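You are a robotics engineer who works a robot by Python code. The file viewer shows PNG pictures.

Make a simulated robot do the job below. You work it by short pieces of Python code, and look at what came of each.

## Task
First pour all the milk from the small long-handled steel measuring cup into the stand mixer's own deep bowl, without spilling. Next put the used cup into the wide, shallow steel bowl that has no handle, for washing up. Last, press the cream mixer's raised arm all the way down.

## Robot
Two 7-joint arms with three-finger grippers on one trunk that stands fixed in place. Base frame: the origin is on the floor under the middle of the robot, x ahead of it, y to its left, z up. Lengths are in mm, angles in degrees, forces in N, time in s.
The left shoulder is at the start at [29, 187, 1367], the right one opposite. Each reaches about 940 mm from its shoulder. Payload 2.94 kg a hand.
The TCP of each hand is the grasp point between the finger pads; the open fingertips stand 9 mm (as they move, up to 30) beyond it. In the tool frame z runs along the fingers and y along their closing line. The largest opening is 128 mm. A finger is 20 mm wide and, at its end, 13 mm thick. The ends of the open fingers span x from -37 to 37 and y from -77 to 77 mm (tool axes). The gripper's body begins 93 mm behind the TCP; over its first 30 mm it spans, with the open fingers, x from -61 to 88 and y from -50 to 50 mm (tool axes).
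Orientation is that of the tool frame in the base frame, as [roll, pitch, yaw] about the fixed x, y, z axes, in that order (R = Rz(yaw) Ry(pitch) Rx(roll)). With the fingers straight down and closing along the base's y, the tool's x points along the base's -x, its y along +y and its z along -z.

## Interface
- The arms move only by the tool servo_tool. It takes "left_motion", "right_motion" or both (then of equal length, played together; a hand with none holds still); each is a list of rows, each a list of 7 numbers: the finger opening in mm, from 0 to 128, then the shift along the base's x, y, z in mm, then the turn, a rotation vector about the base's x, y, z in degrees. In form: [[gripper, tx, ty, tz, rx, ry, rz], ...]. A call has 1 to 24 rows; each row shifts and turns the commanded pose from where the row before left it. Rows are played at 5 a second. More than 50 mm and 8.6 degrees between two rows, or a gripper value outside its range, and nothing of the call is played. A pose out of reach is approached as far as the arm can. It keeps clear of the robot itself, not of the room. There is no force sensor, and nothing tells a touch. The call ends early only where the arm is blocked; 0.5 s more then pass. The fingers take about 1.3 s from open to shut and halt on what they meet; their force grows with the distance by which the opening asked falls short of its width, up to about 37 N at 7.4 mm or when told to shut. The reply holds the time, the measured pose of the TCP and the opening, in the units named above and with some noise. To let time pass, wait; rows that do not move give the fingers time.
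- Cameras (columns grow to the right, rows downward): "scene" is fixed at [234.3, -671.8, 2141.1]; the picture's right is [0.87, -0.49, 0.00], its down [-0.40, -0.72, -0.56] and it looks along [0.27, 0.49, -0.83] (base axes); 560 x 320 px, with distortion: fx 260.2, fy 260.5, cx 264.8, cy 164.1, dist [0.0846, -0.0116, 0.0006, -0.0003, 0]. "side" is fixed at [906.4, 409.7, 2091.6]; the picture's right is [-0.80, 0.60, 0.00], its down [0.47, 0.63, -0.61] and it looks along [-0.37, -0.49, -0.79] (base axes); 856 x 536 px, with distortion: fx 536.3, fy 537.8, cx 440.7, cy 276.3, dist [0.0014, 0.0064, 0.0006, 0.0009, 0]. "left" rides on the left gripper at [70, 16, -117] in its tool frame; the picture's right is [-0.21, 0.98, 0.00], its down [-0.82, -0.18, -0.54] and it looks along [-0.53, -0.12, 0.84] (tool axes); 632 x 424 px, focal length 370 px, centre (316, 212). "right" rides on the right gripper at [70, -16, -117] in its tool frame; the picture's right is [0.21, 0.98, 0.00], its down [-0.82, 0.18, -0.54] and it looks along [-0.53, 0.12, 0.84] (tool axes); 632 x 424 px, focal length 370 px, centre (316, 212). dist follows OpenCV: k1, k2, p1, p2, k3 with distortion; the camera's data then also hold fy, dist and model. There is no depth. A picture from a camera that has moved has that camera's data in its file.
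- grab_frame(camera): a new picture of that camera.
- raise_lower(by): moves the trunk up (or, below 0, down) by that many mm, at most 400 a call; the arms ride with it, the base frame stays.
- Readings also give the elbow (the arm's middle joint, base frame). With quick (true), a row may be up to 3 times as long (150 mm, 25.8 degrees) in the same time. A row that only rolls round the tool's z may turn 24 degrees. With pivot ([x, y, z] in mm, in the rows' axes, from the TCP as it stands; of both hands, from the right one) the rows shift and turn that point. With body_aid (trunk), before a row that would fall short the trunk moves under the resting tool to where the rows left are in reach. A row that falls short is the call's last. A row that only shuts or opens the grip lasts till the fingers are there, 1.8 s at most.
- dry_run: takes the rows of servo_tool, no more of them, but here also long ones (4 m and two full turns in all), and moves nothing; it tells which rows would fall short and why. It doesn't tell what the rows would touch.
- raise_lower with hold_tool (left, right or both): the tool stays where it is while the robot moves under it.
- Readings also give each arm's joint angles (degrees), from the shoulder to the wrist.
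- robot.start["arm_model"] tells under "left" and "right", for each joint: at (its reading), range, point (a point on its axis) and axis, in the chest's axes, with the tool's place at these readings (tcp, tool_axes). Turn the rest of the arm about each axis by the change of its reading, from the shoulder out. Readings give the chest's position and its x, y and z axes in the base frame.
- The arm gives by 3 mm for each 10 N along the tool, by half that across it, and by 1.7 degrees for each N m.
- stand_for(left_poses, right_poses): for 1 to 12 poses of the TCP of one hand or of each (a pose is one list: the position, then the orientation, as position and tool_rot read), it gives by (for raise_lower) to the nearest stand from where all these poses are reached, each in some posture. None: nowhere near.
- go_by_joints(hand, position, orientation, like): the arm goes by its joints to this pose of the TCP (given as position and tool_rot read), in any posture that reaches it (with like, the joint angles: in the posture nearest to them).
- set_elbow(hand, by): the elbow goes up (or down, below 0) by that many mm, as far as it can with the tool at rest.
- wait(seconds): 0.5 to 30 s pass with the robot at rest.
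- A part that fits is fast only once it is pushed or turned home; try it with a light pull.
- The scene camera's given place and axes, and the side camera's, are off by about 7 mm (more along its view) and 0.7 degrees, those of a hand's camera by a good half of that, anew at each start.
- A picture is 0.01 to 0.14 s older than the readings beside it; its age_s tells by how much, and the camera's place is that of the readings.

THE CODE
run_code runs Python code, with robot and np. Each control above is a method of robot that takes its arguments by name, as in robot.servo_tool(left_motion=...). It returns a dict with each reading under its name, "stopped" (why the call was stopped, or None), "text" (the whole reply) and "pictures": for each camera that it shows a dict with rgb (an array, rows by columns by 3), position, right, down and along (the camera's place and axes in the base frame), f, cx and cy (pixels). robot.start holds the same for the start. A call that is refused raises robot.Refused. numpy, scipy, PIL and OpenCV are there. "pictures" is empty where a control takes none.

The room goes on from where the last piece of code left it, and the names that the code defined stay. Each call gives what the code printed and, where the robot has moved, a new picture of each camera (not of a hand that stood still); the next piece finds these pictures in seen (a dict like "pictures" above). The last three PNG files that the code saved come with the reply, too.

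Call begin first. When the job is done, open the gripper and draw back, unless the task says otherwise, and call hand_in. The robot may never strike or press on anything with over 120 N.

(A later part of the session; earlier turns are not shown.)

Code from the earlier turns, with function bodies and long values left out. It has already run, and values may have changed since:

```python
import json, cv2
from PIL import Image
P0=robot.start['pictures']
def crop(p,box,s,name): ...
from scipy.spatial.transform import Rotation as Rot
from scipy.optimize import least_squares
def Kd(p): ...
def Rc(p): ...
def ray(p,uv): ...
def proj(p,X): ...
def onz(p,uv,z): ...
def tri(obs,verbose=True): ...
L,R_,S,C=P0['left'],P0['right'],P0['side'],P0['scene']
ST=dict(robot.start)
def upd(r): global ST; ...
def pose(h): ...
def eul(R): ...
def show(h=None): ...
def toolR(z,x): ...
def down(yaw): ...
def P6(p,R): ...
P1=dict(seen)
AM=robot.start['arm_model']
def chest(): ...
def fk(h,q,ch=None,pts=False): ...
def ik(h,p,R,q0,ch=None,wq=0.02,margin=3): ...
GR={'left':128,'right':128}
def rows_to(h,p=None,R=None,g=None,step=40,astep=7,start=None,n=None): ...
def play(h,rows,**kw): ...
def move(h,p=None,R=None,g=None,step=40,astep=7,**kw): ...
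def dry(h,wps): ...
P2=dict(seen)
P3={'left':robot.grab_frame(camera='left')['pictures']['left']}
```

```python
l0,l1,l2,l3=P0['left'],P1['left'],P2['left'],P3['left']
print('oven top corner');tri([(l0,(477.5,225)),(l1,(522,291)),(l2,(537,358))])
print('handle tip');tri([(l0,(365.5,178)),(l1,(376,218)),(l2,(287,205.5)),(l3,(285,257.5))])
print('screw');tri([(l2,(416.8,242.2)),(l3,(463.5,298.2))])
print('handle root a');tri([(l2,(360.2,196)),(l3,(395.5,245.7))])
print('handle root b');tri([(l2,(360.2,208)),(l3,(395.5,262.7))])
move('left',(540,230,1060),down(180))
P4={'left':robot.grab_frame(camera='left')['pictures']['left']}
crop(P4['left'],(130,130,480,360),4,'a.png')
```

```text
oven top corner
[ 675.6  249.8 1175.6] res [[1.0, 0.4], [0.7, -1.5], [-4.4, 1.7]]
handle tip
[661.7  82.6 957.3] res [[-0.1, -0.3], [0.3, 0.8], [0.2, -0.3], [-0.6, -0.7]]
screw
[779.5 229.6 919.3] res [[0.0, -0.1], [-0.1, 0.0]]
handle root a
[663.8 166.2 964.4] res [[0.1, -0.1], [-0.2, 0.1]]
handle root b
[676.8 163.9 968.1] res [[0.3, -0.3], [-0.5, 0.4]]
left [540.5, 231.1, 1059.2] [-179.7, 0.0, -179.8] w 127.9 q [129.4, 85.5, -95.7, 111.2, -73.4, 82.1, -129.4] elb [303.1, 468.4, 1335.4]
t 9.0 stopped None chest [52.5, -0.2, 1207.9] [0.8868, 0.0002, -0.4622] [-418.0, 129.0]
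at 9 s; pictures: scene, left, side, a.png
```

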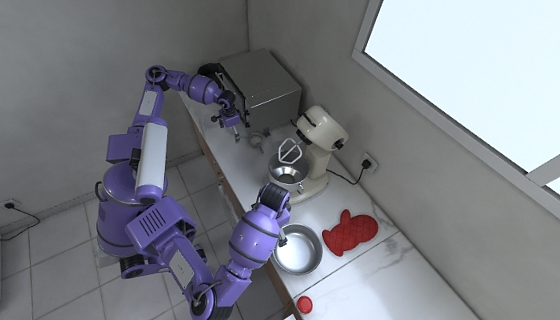

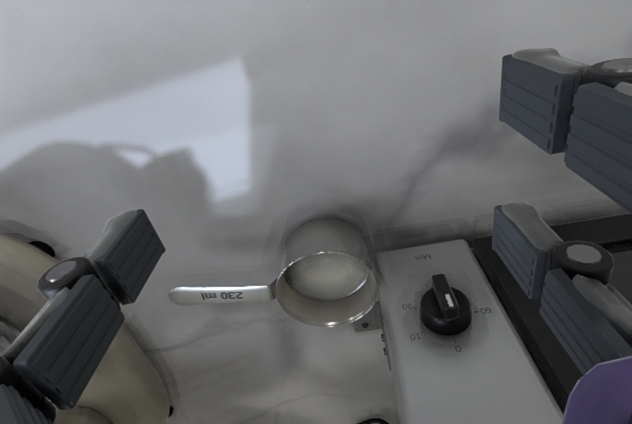

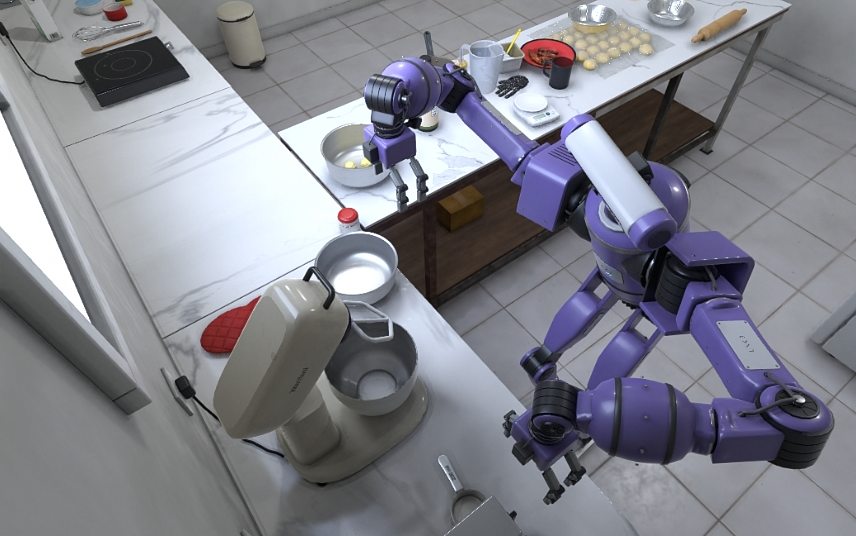

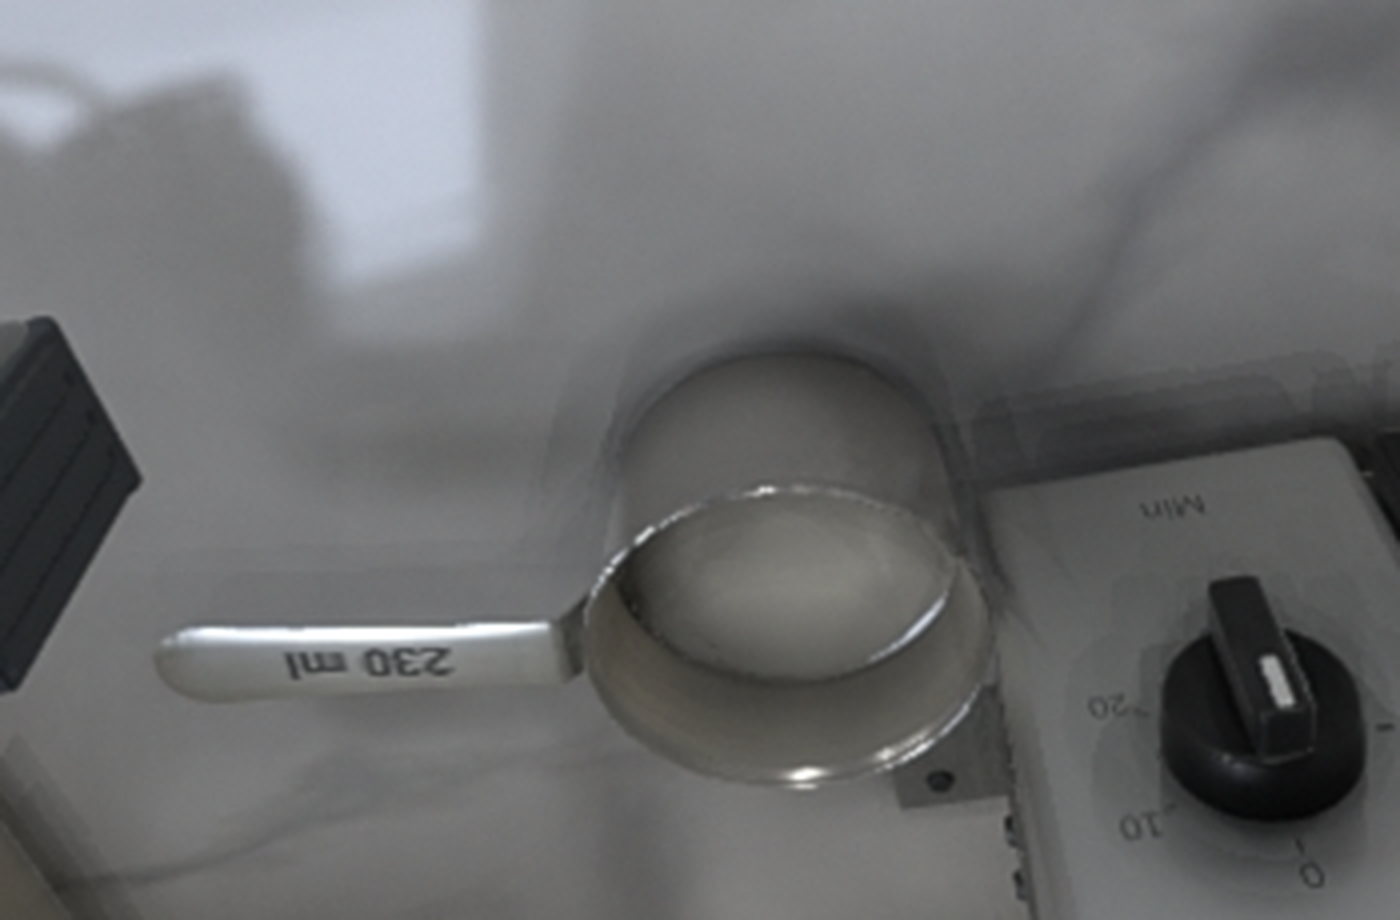

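```python
l4=P4['left']
def un(pts,x0,y0,s): return [((x+.5)/s-.5+x0,(y+.5)/s-.5+y0) for x,y in pts]
rim2=un([(478,332),(512,266),(542,238),(625,194),(690,186),(770,207),(834,310),(826,380),(757,453),(683,490),(580,490),(500,425)],270,130,5)
rim3=un([(618,590),(690,490),(788,440),(880,421),(1010,675),(942,716),(858,754),(760,768),(650,715)],250,100,4)
rim4=un([(586,630),(602,575),(642,537),(768,489),(870,497),(950,550),(992,630),(975,700),(895,757),(803,778),(690,760),(610,700)],130,130,4)
def fitcirc(obs,x0):
    def f(x):
        out=[]
        for p,pts in obs:
            for uv in pts:
                X=onz(p,uv,x[2]);out.append(np.hypot(*(X[:2]-x[:2]))-x[3])
        return np.array(out)
    s=least_squares(f,x0);print(s.x,'rms',np.sqrt(np.mean(s.fun**2)).round(2));return s.x
cupr=fitcirc([(l2,rim2),(l3,rim3),(l4,rim4)],[678,205,965,38])
m2=un([(490,350),(540,405),(630,424),(720,398),(775,325),(786,270)],270,130,5)
m3=un([(628,610),(680,655),(770,668),(870,645),(945,575)],250,100,4)
m4=un([(622,590),(660,645),(730,678),(800,684),(880,660),(945,598)],130,130,4)
fitcirc([(l2,m2),(l3,m3),(l4,m4)],[678,205,935,35])
b2=un([(470,215),(520,145),(620,103),(700,115)],270,130,5)
b3=un([(583,430),(640,360),(720,312),(800,303),(870,330)],250,100,4)
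b4=un([(622,440),(680,380),(780,350),(870,360),(930,410)],130,130,4)
fitcirc([(l2,b2),(l3,b3),(l4,b4)],[678,205,915,33])
def u1(p,x0,y0,s): return un([p],x0,y0,s)[0]
print('tip');tri([(l2,u1((85,378),270,130,5)),(l3,u1((139,632),250,100,4)),(l4,u1((153,655),130,130,4))])
print('root a');tri([(l2,u1((451,330),270,130,5)),(l3,u1((582,583),250,100,4)),(l4,u1((553,622),130,130,4))])
print('root b');tri([(l2,u1((451,391),270,130,5)),(l3,u1((582,651),250,100,4)),(l4,u1((563,680),130,130,4))])
print('l');tri([(l2,u1((211,376),270,130,5)),(l3,u1((291,635),250,100,4)),(l4,u1((291,665),130,130,4))])
print('screw');tri([(l2,u1((734,561),270,130,5)),(l3,u1((854,793),250,100,4)),(l4,u1((941,781),130,130,4))])
print('bracket corner');tri([(l2,u1((693,595),270,130,5)),(l3,u1((806,824),250,100,4)),(l4,u1((902,808),130,130,4))])
print('oven low corner');tri([(l2,u1((812,229),270,130,5)),(l4,u1((985,492),130,130,4))])
for uv in [(200,592),(300,592),(400,589),(500,586),(200,678),(300,669),(400,659),(500,654)]: print(onz(l3,u1(uv,250,100,4),962))
```

```text
[675.7 209.1 968.1  39.2] rms 0.67
[676.1 208.5 945.3  34.6] rms 0.53
[677.2 209.1 918.5  37.8] rms 0.58
tip
[656.3  84.  965.2] res [[0.1, -0.6], [-0.8, 0.1], [0.6, 0.6]]
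root a
[660.9 165.6 967.8] res [[-0.0, -0.2], [-0.1, 0.5], [0.1, -0.2]]
root b
[675.7 163.6 968.9] res [[0.3, -0.4], [-0.6, 0.4], [0.1, 0.1]]
l
[660.5 112.2 968.8] res [[0.2, -0.1], [-0.4, 0.3], [-0.0, -0.2]]
screw
[778.9 229.4 919.5] res [[0.2, 0.2], [0.1, 0.1], [-0.3, -0.5]]
bracket corner
[789.1 217.8 918.1] res [[0.3, -0.0], [-0.2, 0.3], [-0.2, -0.4]]
oven low corner
[672.6 251.8 935.7] res [[0.4, 0.2], [-0.5, -0.4]]
[652.1  97.2 962. ]
[656.1 115.2 962. ]
[659.4 133.4 962. ]
[662.7 151.5 962. ]
[672.4  92.3 962. ]
[674.3 111.5 962. ]
[676.  130.6 962. ]
[678.9 149.4 962. ]
at 9 s; pictures: none, as the robot has not moved
```

```python
CAM={'left':(np.array([70,16,-117.]),),'right':(np.array([70,-16,-117.]),)}
def cam_in_tool(h,p,pos,R):
    return R.inv().apply(np.array(p['position'])-pos), R.inv().as_matrix()@Rc(p).T
ct={}
for h in('left','right'):
    ct[h]=cam_in_tool(h,P0[h],np.array(robot.start[h+'_position']),Rot.from_euler('xyz',robot.start[h+'_tool_rot'],degrees=True));print(ct[h][0],np.round(ct[h][1].T*100))
def look(h,cpos,tgt,roll=0,flip=False):
    a=np.array(tgt,float)-np.array(cpos,float);a/=np.linalg.norm(a)
    up=np.array([0,0,1.]);d=up-a*(up@a);d/=np.linalg.norm(d)   # picture down = world up (camera below the fingers)
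    if flip:d=-d
    d=Rot.from_rotvec(a*np.radians(roll)).apply(d)
    M=np.array([np.cross(d,a),d,a]).T@ct[h][1].T
    R=Rot.from_matrix(M);return np.array(cpos)-R.apply(ct[h][0]),R
for h,c,t,fl in [('left',(500,160,1330),(700,-130,1200),False),('left',(560,140,1250),(700,-130,1200),False),('right',(480,-420,1330),(700,-130,1200),False),('left',(500,160,1330),(700,-130,1200),True)]:
    p,R=look(h,c,t,flip=fl);print(h,p,R.as_matrix().T*100);q=ik(h,p,R,ST[h+'_joint angles']);print(q, fk(h,q[0],pts=True)[2][3:6])
```

```text
[  70.5   14.4 -118.2] [[-21.  98.  -0.]
 [-82. -18. -54.]
 [-53. -11.  84.]]
[  72.1  -16.5 -117.3] [[ 22.  98.  -0.]
 [-82.  18. -54.]
 [-53.  12.  84.]]
left [ 573.6   54.6 1278.9] [[-61.9  52.1 -58.7]
 [ 70.8  69.4 -13.1]
 [ 34.  -49.7 -79.9]]
(array([ 137.4,   80.7,  -75.9,  107.8,  -64.7,   67.5, -161.3]), np.float64(0.0021788262389908176), np.float64(0.0014146005893176075)) [[ 315.2  442.7 1371.4]
 [ 387.1  367.5 1412.6]
 [ 492.7  172.8 1469. ]]
left [ 623.3   19.6 1224.2] [[-49.2  48.3 -72.5]
 [ 80.2  57.5 -16.1]
 [ 33.9 -66.  -67. ]]
(array([ 106.9,   72.3,  -49.1,  105.6,  -76.4,   62.1, -169. ]), np.float64(0.02821078832949778), np.float64(0.01504555511406561)) [[ 365.3  437.2 1262.4]
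 [ 439.5  365.2 1305.5]
 [ 542.3  176.7 1383.7]]
right [ 558.3 -316.  1282. ] [[-64.  -48.7 -59.5]
 [-67.4  72.7  13.1]
 [ 36.9  48.5 -79.3]]
(array([  76.2,   74.4,   13.3,  100.7,  -81. ,  112. , -169. ]), np.float64(19.252946355617464), np.float64(6.8860105772700395)) [[ 302.3 -494.7 1181.2]
 [ 363.  -484.5 1274.7]
 [ 451.9 -409.9 1471.5]]
left [ 573.8   51.7 1285.3] [[  5.6  29.6  95.4]
 [-82.9 -51.8  21. ]
 [ 55.6 -80.2  21.6]]
(array([ 162.1,   88.3, -144. ,  130.3,  104.4,   41.7, -169. ]), np.float64(0.2084512563950611), np.float64(0.12004574456957916)) [[ 252.6  473.5 1392.2]
 [ 331.7  409.3 1345.7]
 [ 441.9  243.2 1234. ]]
at 9 s; pictures: none, as the robot has not moved
```

```python
p,R=look('left',(500,170,1300),(700,-130,1200),roll=0)
move('left',(520,150,1180),down(180))
move('left',p,R)
P5={'left':robot.grab_frame(camera='left')['pictures']['left']}
for roll in(0,20,40,-20):
    p,R=look('right',(450,-420,1250),(700,-130,1180),roll=roll);print(roll,p,ik('right',p,R,ST['right_joint angles']))
```

```text
left [519.0, 147.3, 1180.8] [180.0, 0.2, 179.8] w 127.9 q [139.8, 76.9, -87.9, 108.1, -63.5, 93.9, -119.5] elb [330.5, 422.5, 1381.5]
t 10.3 stopped None chest [50.4, 0.1, 1210.7] [0.8885, 0.0, -0.4589] [-418.0, 129.0]
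left [574.3, 62.1, 1259.6] [-169.1, 40.5, 140.2] w 127.9 q [132.9, 84.8, -75.5, 112.4, -65.9, 59.9, -163.3] elb [298.9, 459.6, 1355.3]
t 12.5 stopped None chest [52.2, 0.5, 1211.1] [0.8875, 0.0, -0.4608] [-418.0, 129.0]
0 [ 538.6 -316.5 1223.6] (array([  60.8,   62.1,   31.5,  112.3,  -87.8,  112. , -169. ]), np.float64(15.09424234187656), np.float64(5.388862506533109))
20 [ 538.2 -316.2 1223.9] (array([  51. ,   75.3,   24.9,  100.3,  -68.2,   96.9, -169. ]), np.float64(0.005430170130129213), np.float64(0.002254183026368424))
40 [ 538.  -315.9 1224.3] (array([  47.7,   80.5,   19.1,   93.1,  -53.8,   91.7, -161.6]), np.float64(0.002156371967658742), np.float64(0.0006744657080861788))
-20 [ 539.  -316.9 1223.6] (array([  31.9,   87.8,   34. ,  126.3,  -90.4,   77. , -169. ]), np.float64(29.189655139430354), np.float64(13.295504402608234))
at 13 s; pictures: scene, left, side
```

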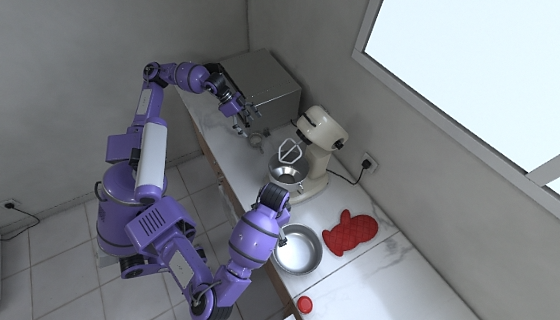

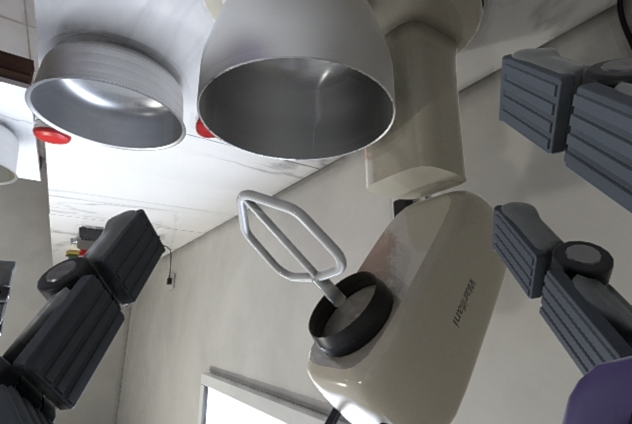

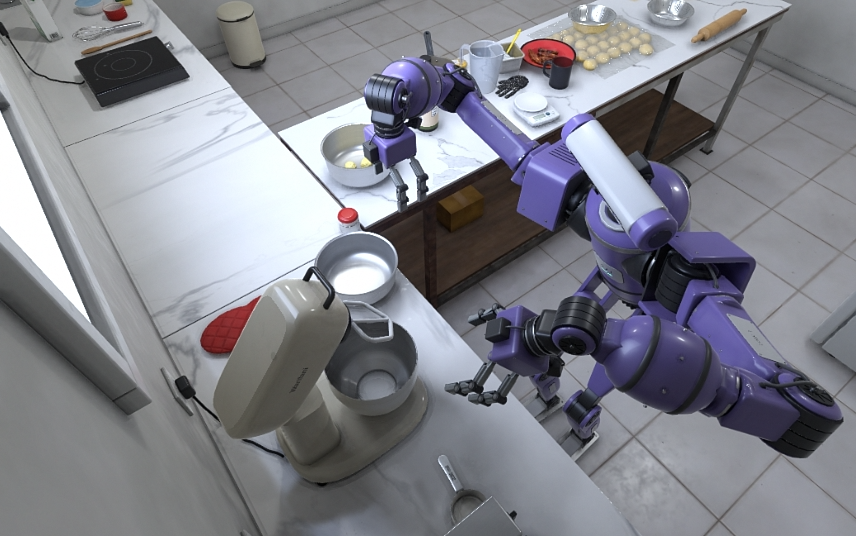

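```python
p,R=look('right',(450,-420,1280),(700,-130,1200),roll=40)
dry('right',[(p,R)])
move('right',p,R)
P6_={'right':robot.grab_frame(camera='right')['pictures']['right']}
l5=P5['left'];r6=P6_['right']
crop(l5,(180,30,520,424),3,'a.png')
crop(r6,(150,30,500,424),3,'b.png')
```

```text
every row is in reach
right [537.7, -315.2, 1250.6] [128.5, 21.8, -179.0] w 128.2 q [49.4, 87.6, 13.2, 91.2, -47.8, 89.1, -163.2] elb [205.3, -539.2, 1202.1]
t 14.6 stopped None chest [50.0, 1.2, 1214.8] [0.891, 0.0, -0.454] [-418.0, 129.0]
at 15 s; pictures: scene, right, side, a.png, b.png
```

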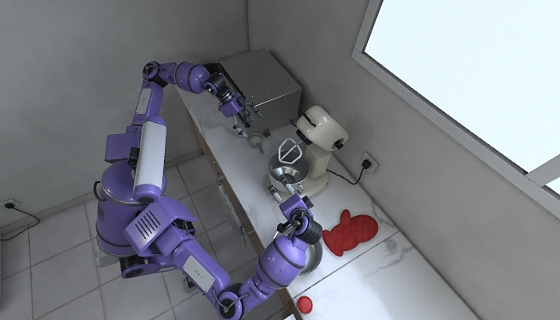

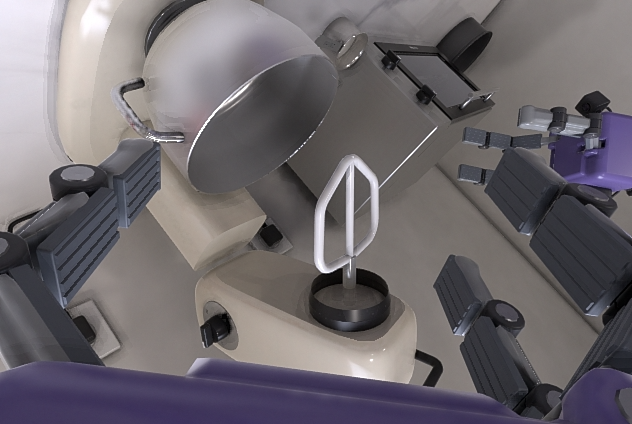

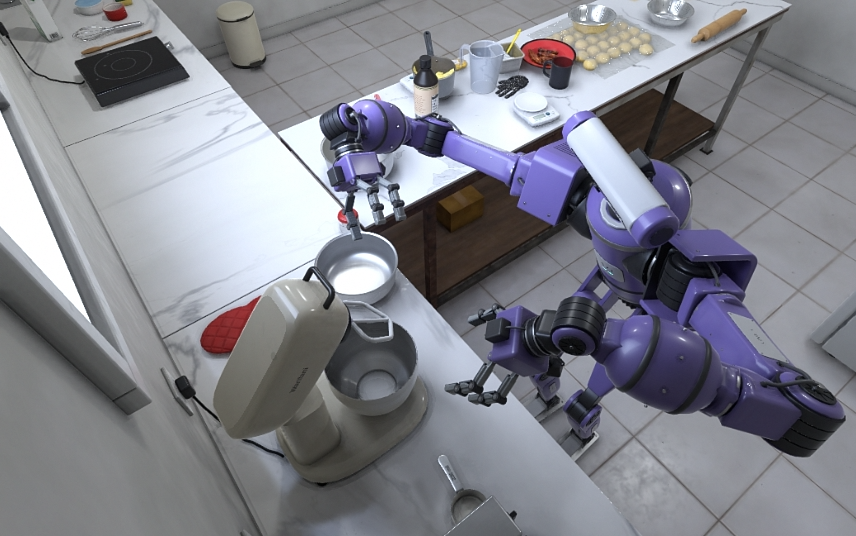

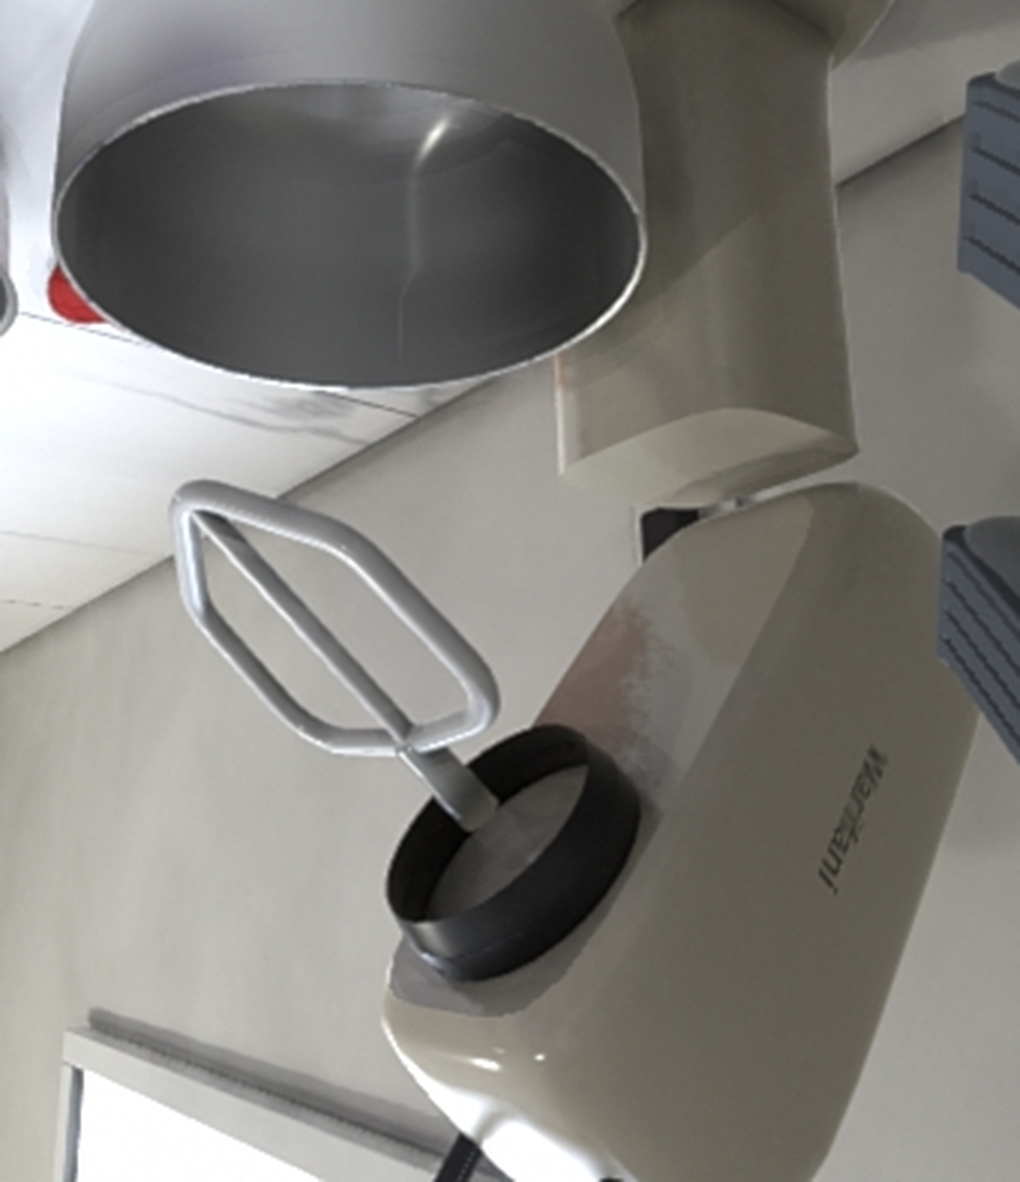

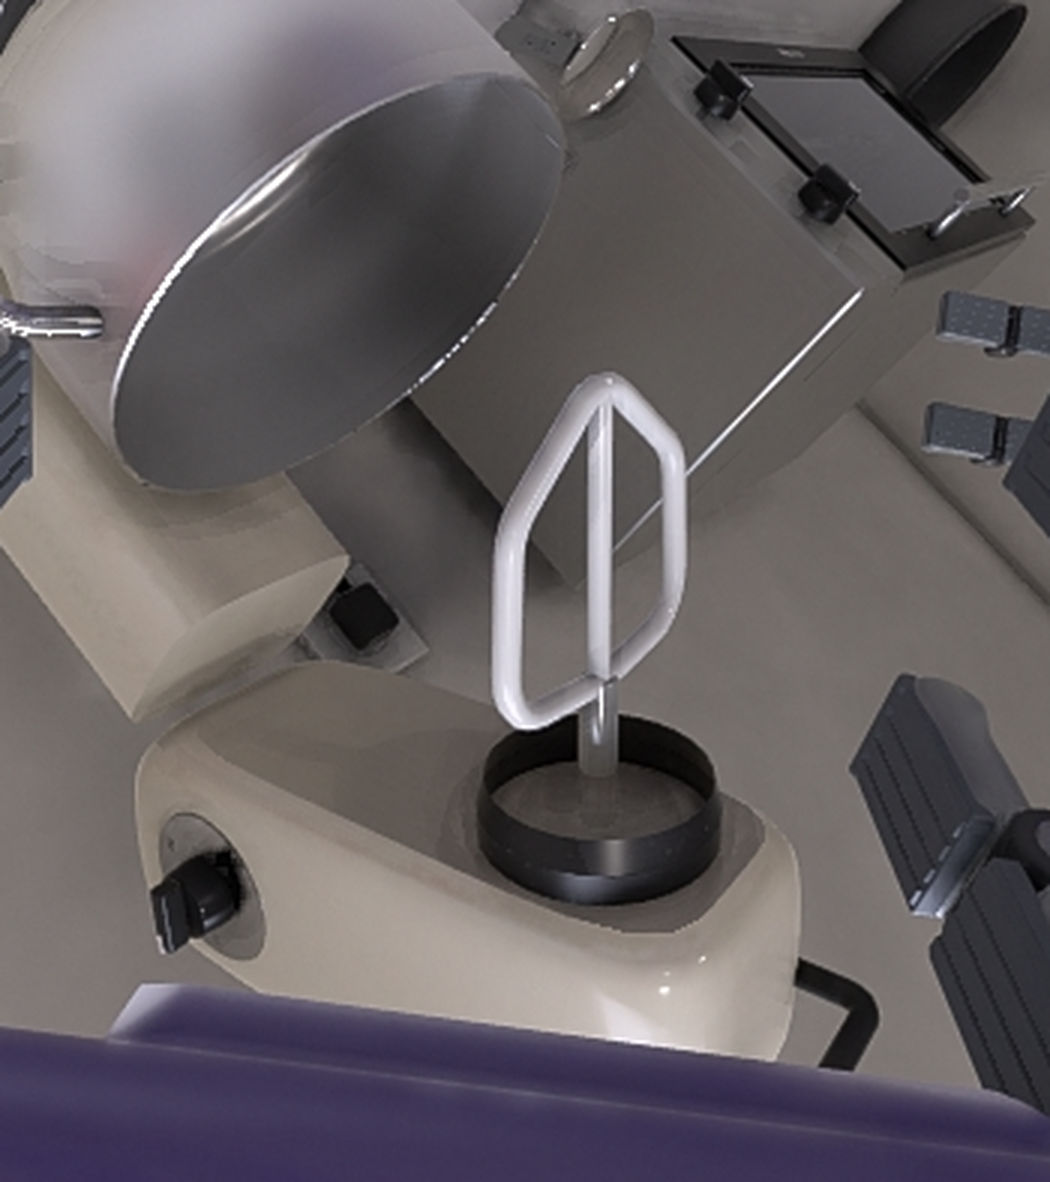

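```python
A5=lambda p:u1(p,180,30,3);B6=lambda p:u1(p,150,30,3)
r0=P0['right'];r1=P1['right'];r2=P2['right']
rl=[A5(p) for p in [(57,230),(90,155),(200,100),(330,80),(470,100),(590,165),(643,240),(600,325),(480,375),(350,388),(200,360),(100,305)]]
rr=[B6(p) for p in [(113,410),(140,320),(220,220),(330,130),(470,73),(550,100),(563,160),(500,300),(420,382),(290,465),(190,492),(130,470)]]
rl0=[u1(p,180,110,3) for p in [(110,370),(150,295),(230,266),(330,285),(390,340),(410,400),(380,462),(330,497),(240,498),(150,450)]]
mb=fitcirc([(l5,rl),(r6,rr),(l0,rl0)],[681,-129,1085,88])
fitcirc([(l5,rl),(l0,rl0)],[681,-129,1085,88])
print('tip');btip=tri([(l5,A5((192,497))),(r6,B6((607,385))),(l0,u1((213,420),180,110,3)),(l1,(236,317))])
print('shaft');bsh=tri([(l5,A5((408,745))),(r6,B6((600,680))),(l0,u1((240,605),180,110,3))])
print('L1');bL1=tri([(l5,A5((345,545))),(r6,B6((675,450))),(l0,u1((312,470),180,110,3))])
print('L2');bL2=tri([(l5,A5((487,700))),(r6,B6((675,615))),(l0,u1((324,565),180,110,3))])
print('R1');bR1=tri([(l5,A5((197,608))),(r6,B6((510,540))),(l0,u1((138,495),180,110,3))])
print('R2');bR2=tri([(l5,A5((325,740))),(r6,B6((512,712))),(l0,u1((147,600),180,110,3))])
print('ring c');tri([(l5,A5((487,822))),(r6,B6((600,778)))])
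print('hinge');tri([(l5,A5((742,503))),(r6,B6((230,680)))])
print('oven corner');tri([(l0,(477.5,225)),(l1,(522,291)),(r6,B6((862,290)))])
wl=[(26,95),(45,80),(90,79),(140,92),(178,118),(184,138),(160,149),(110,145),(60,129),(33,109)]
wr=[(144,130),(160,85),(200,55),(240,49),(290,64),(330,100),(346,150),(335,195),(300,226),(255,236),(200,223),(165,192)]
wb=fitcirc([(l5,wl),(r2,wr)],[527,-458,981,105])
print(btip-bsh, np.degrees(np.arctan2((bsh-btip)[0],(bsh-btip)[2])))
play('left',[[17,0,0,0,0,0,0]]);show('left')
```

```text
[ 678.9 -130.2 1103.7   97.8] rms 2.56
[ 682.4 -135.4 1099.2  100. ] rms 2.09
tip
[ 625.2 -133.4 1196.5] res [[-0.2, 2.3], [-1.6, 3.4], [1.6, -1.3], [-1.0, -1.9]]
shaft
[ 703.7 -133.8 1263.1] res [[-1.0, -1.9], [0.5, 4.6], [1.0, -1.6]]
L1
[ 651.9  -83.9 1217.5] res [[1.2, 0.7], [-0.3, 3.7], [-0.1, -2.9]]
L2
[ 696.1  -83.8 1256.2] res [[-2.8, -0.2], [-0.8, -0.1], [1.2, 0.8]]
R1
[ 650.4 -184.6 1218.1] res [[0.2, 1.4], [-1.1, 2.3], [0.6, -2.0]]
R2
[ 697.2 -183.9 1256.7] res [[-3.8, -2.7], [-0.2, 7.0], [2.8, -1.0]]
ring c
[ 733.7 -129.7 1286.6] res [[-0.1, -2.4], [1.3, 1.8]]
hinge
[ 877.4 -132.  1147.4] res [[-0.8, -2.8], [1.1, 2.5]]
oven corner
[ 680.3  251.2 1168.8] res [[0.3, 0.2], [-0.8, -2.4], [-0.1, 1.7]]
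[ 525.5 -449.8  999.7  107.9] rms 2.08
[-78.5   0.3 -66.6] 49.667977063211204
left [573.7, 62.9, 1259.8] [-168.9, 40.5, 140.2] w 17.1 q [131.9, 84.8, -75.6, 112.9, -66.3, 59.1, -163.2] elb [300.3, 460.7, 1356.2]
t 15.8 stopped None chest [50.0, 1.0, 1214.7] [0.891, 0.0, -0.4541] [-423.0, 124.0]
at 16 s; pictures: scene, left, side
```

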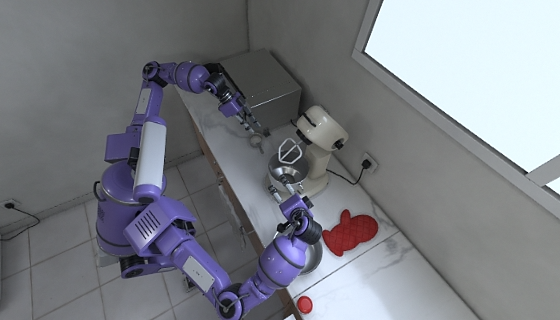

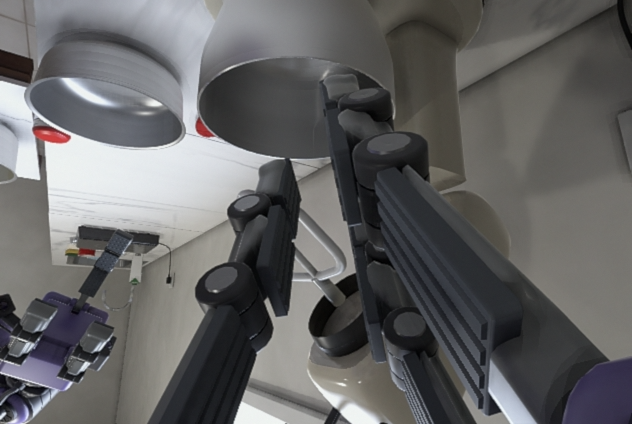

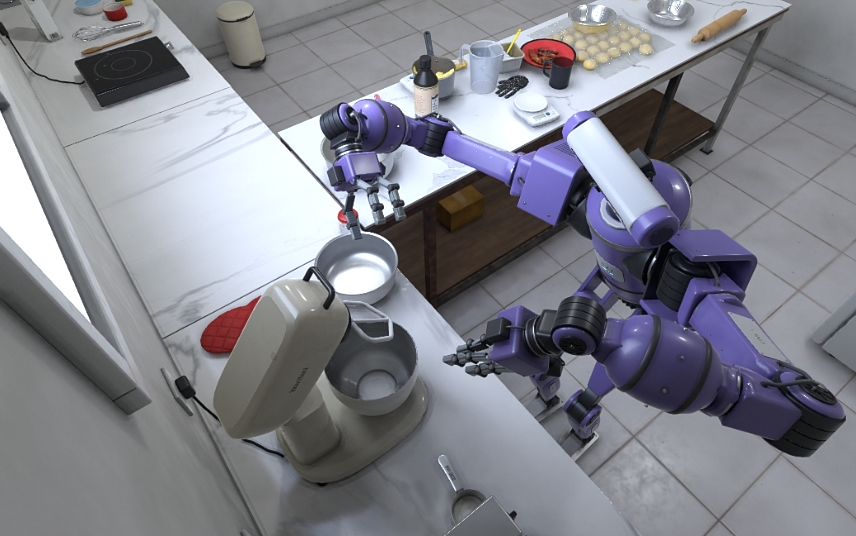

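```python
move('left',(470,20,1200),down(200))
move('left',(470,-60,1200),down(270))
for roll in(0,20,40,60,80):
    p,R=look('right',(430,-380,1270),(470,-60,1220),roll=roll);print(roll,p,ik('right',p,R,ST['right_joint angles']))
```

```text
left [470.2, 18.2, 1199.5] [179.9, 0.1, -160.0] w 17.1 q [147.2, 61.6, -88.9, 109.0, -57.3, 88.9, -83.4] elb [368.0, 338.2, 1429.0]
t 18.3 stopped None chest [51.6, -1.9, 1215.1] [0.8908, 0.0002, -0.4544] [-423.0, 124.0]
left [471.7, -61.5, 1201.1] [-179.7, -0.3, -89.8] w 17.1 q [153.6, 49.8, -95.6, 101.5, -52.8, 82.9, -12.2] elb [375.1, 262.2, 1457.2]
t 20.9 stopped None chest [51.7, -1.6, 1215.1] [0.8907, 0.0001, -0.4545] [-423.0, 124.0]
0 [ 446.5 -244.2 1247.3] (array([  64.9,   60.4,   30. ,  118.1,  -60.9,  112. , -169. ]), np.float64(32.7570387388099), np.float64(9.81724431074648))
20 [ 446.  -244.1 1247.6] (array([  63.5,   64.7,   22.6,  106.3,  -52.2,  112. , -169. ]), np.float64(8.839696647946434), np.float64(2.708285596023824))
40 [ 445.7 -244.  1247.9] (array([  60.7,   76.2,    8.8,   98. ,  -37.8,  105.6, -169. ]), np.float64(0.0016370273925693098), np.float64(0.0008699254884715258))
60 [ 445.5 -243.9 1248.4] (array([  60.3,   77.6,    2.2,   93.8,  -28.2,  104.5, -157.8]), np.float64(0.002289108879455129), np.float64(0.0010322720795937846))
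80 [ 445.5 -243.8 1249. ] (array([  57.5,   76.8,   -0.4,   91.8,  -20. ,  102.6, -144.6]), np.float64(0.0024360214485157103), np.float64(0.001150177260868557))
at 21 s; pictures: scene, left, side
```

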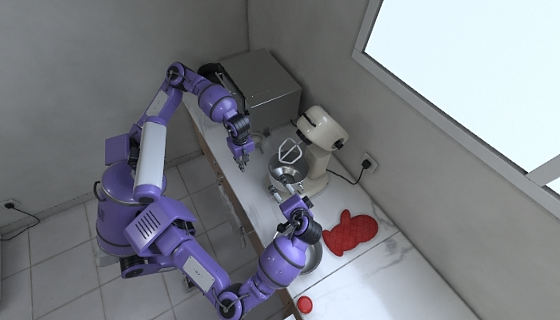

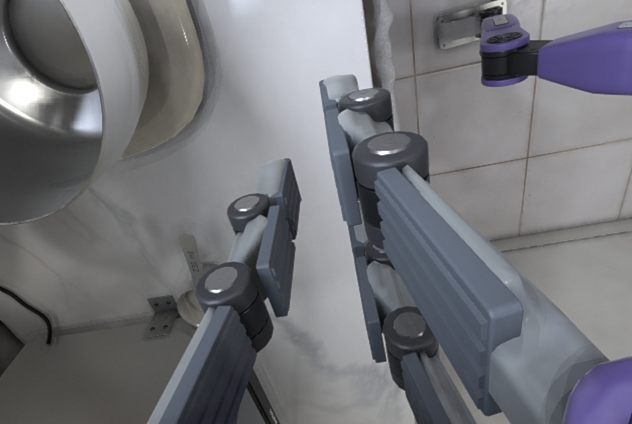

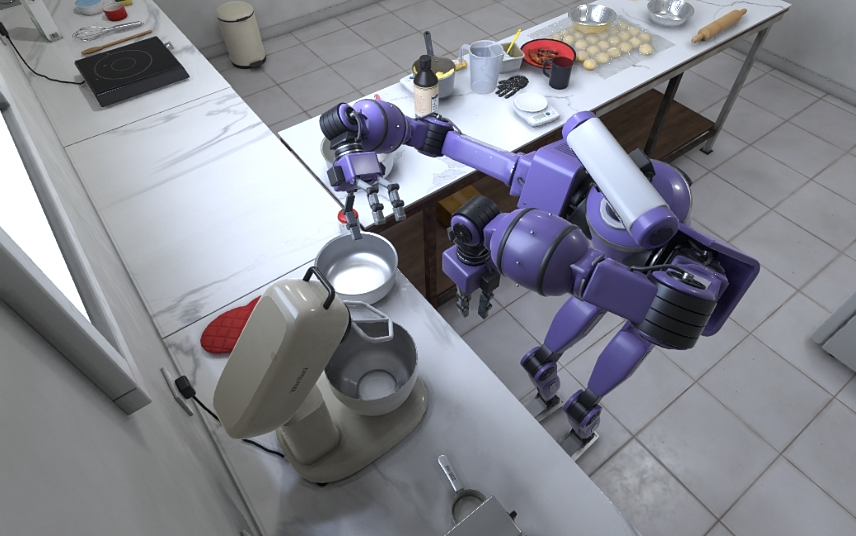

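```python
p,R=look('right',(440,-400,1260),(470,-60,1230),roll=45)
move('right',p,R)
r7=robot.grab_frame(camera='right')['pictures']['right']
def tool2w(h,pts):
    P,R=pose(h);return P+R.apply(np.array(pts,float))
def overlay(p,box,s,name,pts=None,lines=None):
    im=Image.fromarray(p['rgb']).crop(box);im=np.array(im.resize((int(im.width*s),int(im.height*s)),Image.LANCZOS))
    T=lambda X:((proj(p,X)+.5-np.array(box[:2]))*s-.5)
    if pts is not None:
        for u in T(pts): cv2.circle(im,tuple(int(round(a)) for a in u),3,(255,0,0),-1)
    for ln in lines or []:
        cv2.polylines(im,[np.round(T(ln)).astype(np.int32)],False,(0,255,0),1)
    Image.fromarray(im).save(name)
overlay(r7,(200,90,440,330),5,'a.png',tool2w('left',[(0,0,z) for z in range(-90,41,10)]))
```

```text
right [450.2, -262.9, 1246.7] [119.6, 22.3, -147.4] w 128.2 q [59.8, 77.0, 6.4, 92.2, -32.8, 107.7, -171.9] elb [260.1, -514.7, 1157.2]
t 22.6 stopped None chest [51.6, -1.4, 1215.1] [0.8908, 0.0, -0.4544] [-423.0, 124.0]
at 23 s; pictures: scene, right, side, a.png
```

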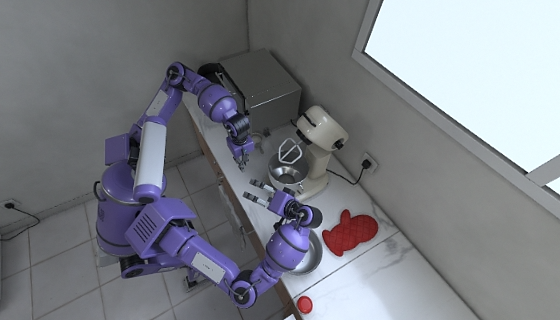

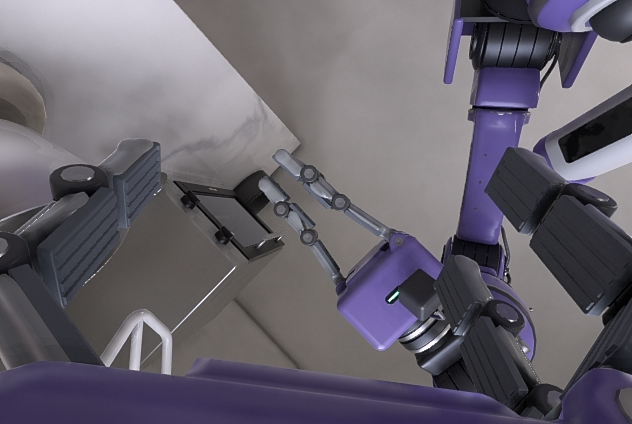

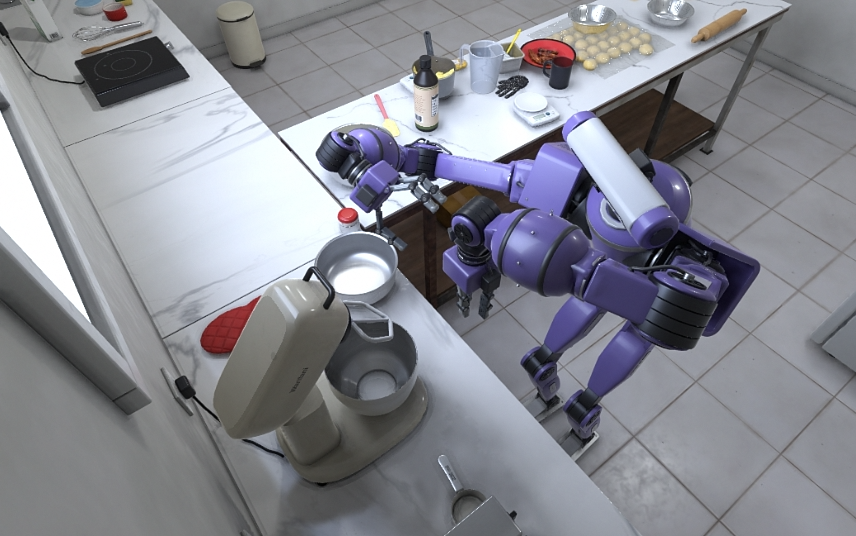

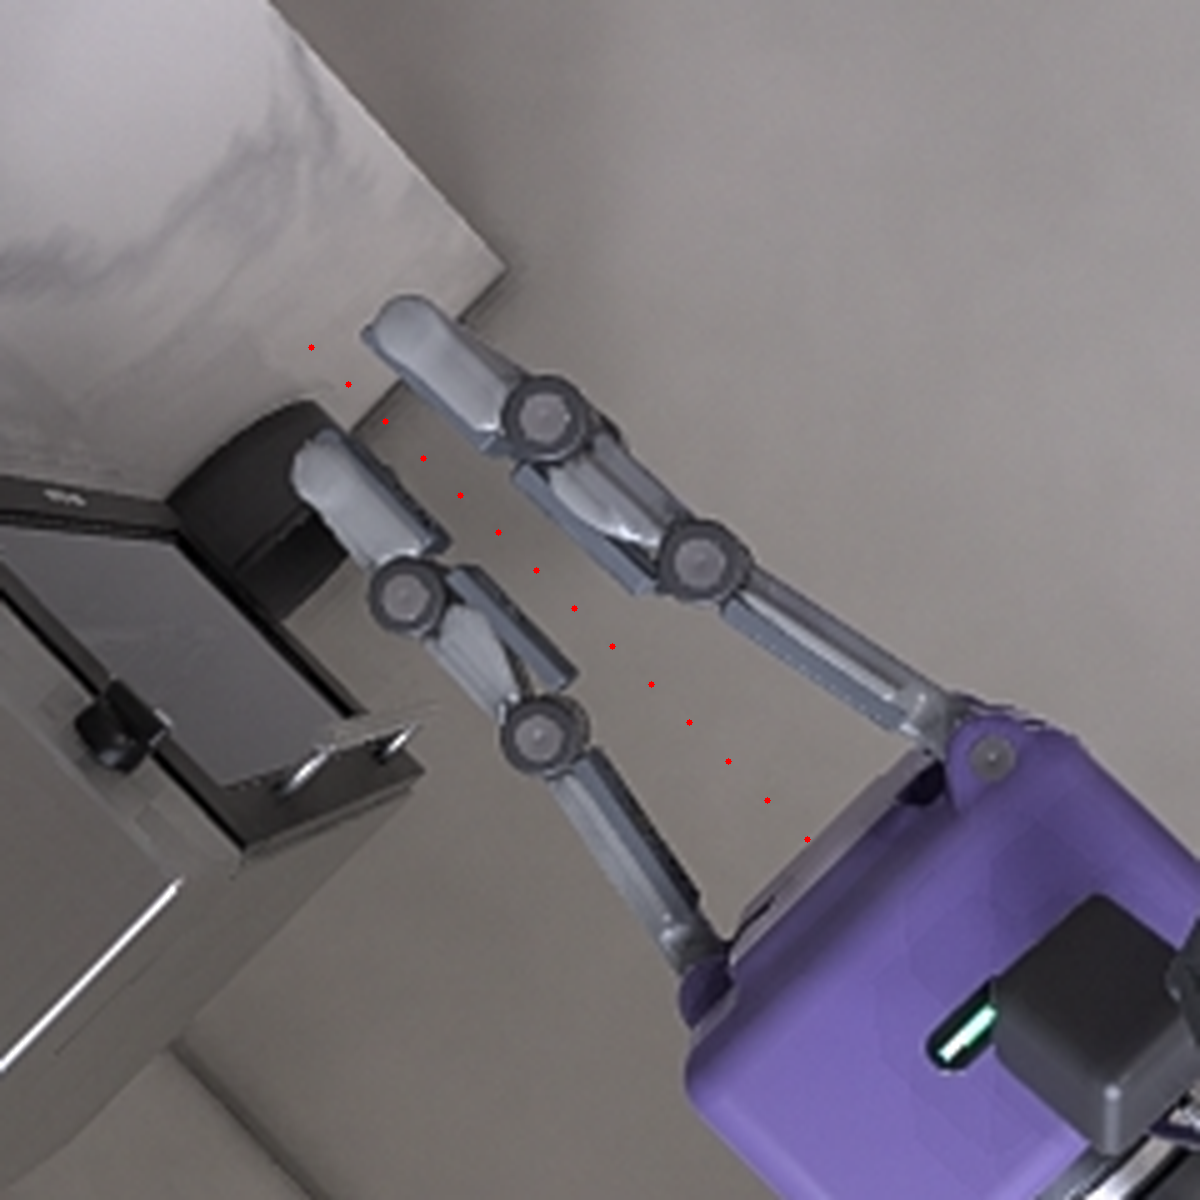

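```python
def seg(a,b,n=12): return np.linspace(np.array(a,float),np.array(b,float),n)
BC=np.array([680.,-133,1102]);BR=98
an=np.linspace(0,2*np.pi,90,endpoint=False)
bowlP=np.vstack([np.c_[BC[0]+r*np.cos(an),BC[1]+r*np.sin(an),np.full(90,z)] for r,z in[(98,1102),(98,1085),(97,1065),(94,1040),(85,1010),(70,985)]])
bowlP=np.vstack([bowlP,seg((680,-230,1085),(680,-270,1080)),seg((680,-270,1080),(680,-265,1030))])
bt=np.array([625,-133.5,1196.5]);bs=np.array([703.7,-133.8,1263])
beatP=np.vstack([seg(bt,(651,-84,1218)),seg((651,-84,1218),(696,-84,1256)),seg((696,-84,1256),bs),seg(bt,(651,-184,1218)),seg((651,-184,1218),(696,-184,1256)),seg((696,-184,1256),bs),seg(bt,(734,-132,1287),25)])
hu=np.array([np.sin(np.radians(50)),0,np.cos(np.radians(50))]);hf=np.array([-np.cos(np.radians(50)),0,np.sin(np.radians(50))]);ey=np.array([0,1.,0])
hc=np.array([734,-132,1287.])
headP=np.vstack([[hc+hu*a+hf*b+ey*c for a in(10,50,90,130) for b in np.linspace(-210,65,15) for c in np.linspace(-68,68,7)],[hc-hu*10+47*(hf*np.cos(t)+ey*np.sin(t)) for t in an[::3]]])
colP=np.array([(x,y,z) for x in(790,830,870) for y in np.linspace(-195,-70,7) for z in np.linspace(950,1190,13)],float)
ovenP=np.array([(x,250,z) for x in np.linspace(672,1000,23) for z in np.linspace(915,1175,18)]+[(672,y,z) for y in np.linspace(250,650,21) for z in np.linspace(915,1175,14)]+[(x,y,1175) for x in np.linspace(672,1000,12) for y in np.linspace(250,650,15)]+[(625,y,1135) for y in np.linspace(350,650,10)]+[(645,285,z) for z in (990,1080)],float)
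OB=np.vstack([bowlP,beatP,headP,colP,ovenP]);OR=np.r_[np.zeros(len(bowlP)),np.full(len(beatP),6.),np.zeros(len(headP)+len(colP)+len(ovenP))]
ON=['bowl']*len(bowlP)+['beater']*len(beatP)+['head']*len(headP)+['col']*len(colP)+['oven']*len(ovenP)
def dbox(X,lo,hi):
    d=np.maximum(np.array(lo)-X,X-np.array(hi));return np.linalg.norm(np.maximum(d,0),axis=1)+np.minimum(d.max(1),0)
def dcap(X,a,b,r):
    a=np.array(a,float);b=np.array(b,float);t=np.clip((X-a)@(b-a)/((b-a)@(b-a)),0,1);return np.linalg.norm(X-a-t[:,None]*(b-a),axis=1)-r
def dcyl(X,r,z0,z1):
    d=np.c_[np.hypot(X[:,0],X[:,1])-r,np.maximum(z0-X[:,2],X[:,2]-z1)];return np.linalg.norm(np.maximum(d,0),axis=1)+np.minimum(d.max(1),0)
def clr_tool(P,R,w=17):
    X=R.inv().apply(OB-P)
    D={'fing':dbox(X,(-37,-w/2-20,-45),(37,w/2+20,29)),'link':dbox(X,(-37,-max(42,w/2+20),-95),(37,max(42,w/2+20),-45)),'body':dbox(X,(-61,-50,-160),(61,50,-93)),'cam':dbox(X,(55,-5,-145),(95,38,-100)),'wrist':dcap(X,(0,0,-170),(0,0,-245),55)}
    return {k:v-OR for k,v in D.items()}
def clr_cup(Cp,CR):
    X=CR.inv().apply(OB-Cp)   # cup frame: origin rim centre, x along handle, z up
    return {'cup':dcyl(X,40,-53,0)-OR,'handle':dbox(X,(39,-10,-3),(127,10,1))-OR}
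def worst(D):
    k=min(D,key=lambda k:D[k].min());i=D[k].argmin();return round(float(D[k][i]),1),k,ON[i]
def grasp_tf(beta,s,z0):
    b=np.radians(beta);R=toolR((-np.sin(b),0,-np.cos(b)),(np.cos(b),0,-np.sin(b)));return np.array([s,0,0.])-R.apply([0,0,z0]),R
def cup_pose(lip,phi,gam,th):
    d=np.array([np.cos(np.radians(phi)),np.sin(np.radians(phi)),0]);ax=np.cross([0,0,1.],d)
    T=Rot.from_rotvec(ax*np.radians(th));CR=T*Rot.from_euler('z',phi+gam,degrees=True)
    return np.array(lip)-T.apply(d*39),CR
def tool_of(Cp,CR,G): return Cp+CR.apply(G[0]),CR*G[1]
G=grasp_tf(25,87,9)
import time;t0=time.time()
res=[]
for phi in range(-180,180,30):
  for gam in(-130,-110,-90,-70,70,90,110,130):
    best=None
    d=np.array([np.cos(np.radians(phi)),np.sin(np.radians(phi)),0]);hside=np.cross([0,0,1.],d)*np.sign(gam)
    for od,oh in[(-40,0),(-25,0),(-35,25),(-15,35)]:
        m=[]
        for th in(25,55,85,112):
            mm=[]
            for hz in((45,60) if th<60 else (20,35,50)):
                Cp,CR=cup_pose(BC+d*od+hside*oh+[0,0,hz],phi,gam,th)
                mm.append(worst({**clr_cup(Cp,CR),**clr_tool(*tool_of(Cp,CR,G))})+(th,hz))
            m.append(max(mm))
        w=min(m)
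        if best is None or w>best[0]:best=(w,od,oh)
    res.append((phi,gam,best))
for r in res:
    if r[2][0][0]>10:print(r)
print(time.time()-t0)
```

```text
8.012455224990845
at 23 s; pictures: none, as the robot has not moved
```

```python
for r in sorted(res,key=lambda r:-r[2][0][0])[:30]:print(r)
```

```text
(-150, -110, ((9.6, 'cup', 'beater', 112, 20), -15, 35))
(-150, -90, ((9.6, 'cup', 'beater', 112, 20), -15, 35))
(150, 90, ((9.5, 'cup', 'beater', 112, 20), -15, 35))
(150, 110, ((9.5, 'cup', 'beater', 112, 20), -15, 35))
(-120, -110, ((8.1, 'fing', 'beater', 112, 20), -35, 25))
(120, 110, ((7.3, 'fing', 'beater', 112, 20), -35, 25))
(-120, -90, ((6.7, 'link', 'bowl', 112, 20), -35, 25))
(120, 90, ((6.7, 'link', 'bowl', 112, 20), -35, 25))
(-180, -110, ((2.6, 'cup', 'col', 25, 60), -15, 35))
(-180, -90, ((2.6, 'cup', 'col', 25, 60), -15, 35))
(-180, -70, ((2.6, 'cup', 'col', 25, 60), -15, 35))
(-180, 70, ((2.6, 'cup', 'col', 25, 45), -15, 35))
(-180, 90, ((2.6, 'cup', 'col', 25, 45), -15, 35))
(-180, 110, ((2.6, 'cup', 'col', 25, 45), -15, 35))
(-180, 130, ((2.6, 'cup', 'col', 25, 45), -15, 35))
(-180, -130, ((2.2, 'link', 'head', 25, 45), -15, 35))
(-150, -130, ((0.3, 'fing', 'beater', 112, 20), -15, 35))
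(150, 130, ((-0.5, 'fing', 'beater', 112, 20), -15, 35))
(-90, -110, ((-1.1, 'cup', 'beater', 112, 20), -35, 25))
(-90, -90, ((-1.1, 'cup', 'beater', 112, 20), -35, 25))
(-120, -130, ((-1.5, 'fing', 'beater', 85, 20), -15, 35))
(90, 90, ((-1.8, 'cup', 'beater', 112, 20), -35, 25))
(90, 110, ((-1.8, 'cup', 'beater', 112, 20), -35, 25))
(-150, -70, ((-2.4, 'cup', 'beater', 112, 35), -15, 35))
(150, 70, ((-2.5, 'cup', 'beater', 112, 35), -15, 35))
(120, 130, ((-2.8, 'fing', 'beater', 85, 20), -15, 35))
(-150, 70, ((-3.6, 'cup', 'col', 25, 45), -15, 35))
(150, -70, ((-3.8, 'cup', 'col', 25, 45), -15, 35))
(-120, -70, ((-4.7, 'link', 'bowl', 112, 35), -35, 25))
(120, 70, ((-4.7, 'link', 'bowl', 112, 35), -35, 25))
at 23 s; pictures: none, as the robot has not moved
```

```python
mix=np.vstack([bowlP[:90],beatP,colP[colP[:,0]==790],headP[:105],headP[-30:]])
overlay(l5,(180,0,540,424),3,'a.png',mix)
overlay(r6,(60,0,480,400),3,'b.png',mix)
overlay(S,(200,250,450,500),4,'c.png',np.vstack([mix,headP[315:420]]))
```

```text
at 23 s; pictures: a.png, b.png, c.png
```

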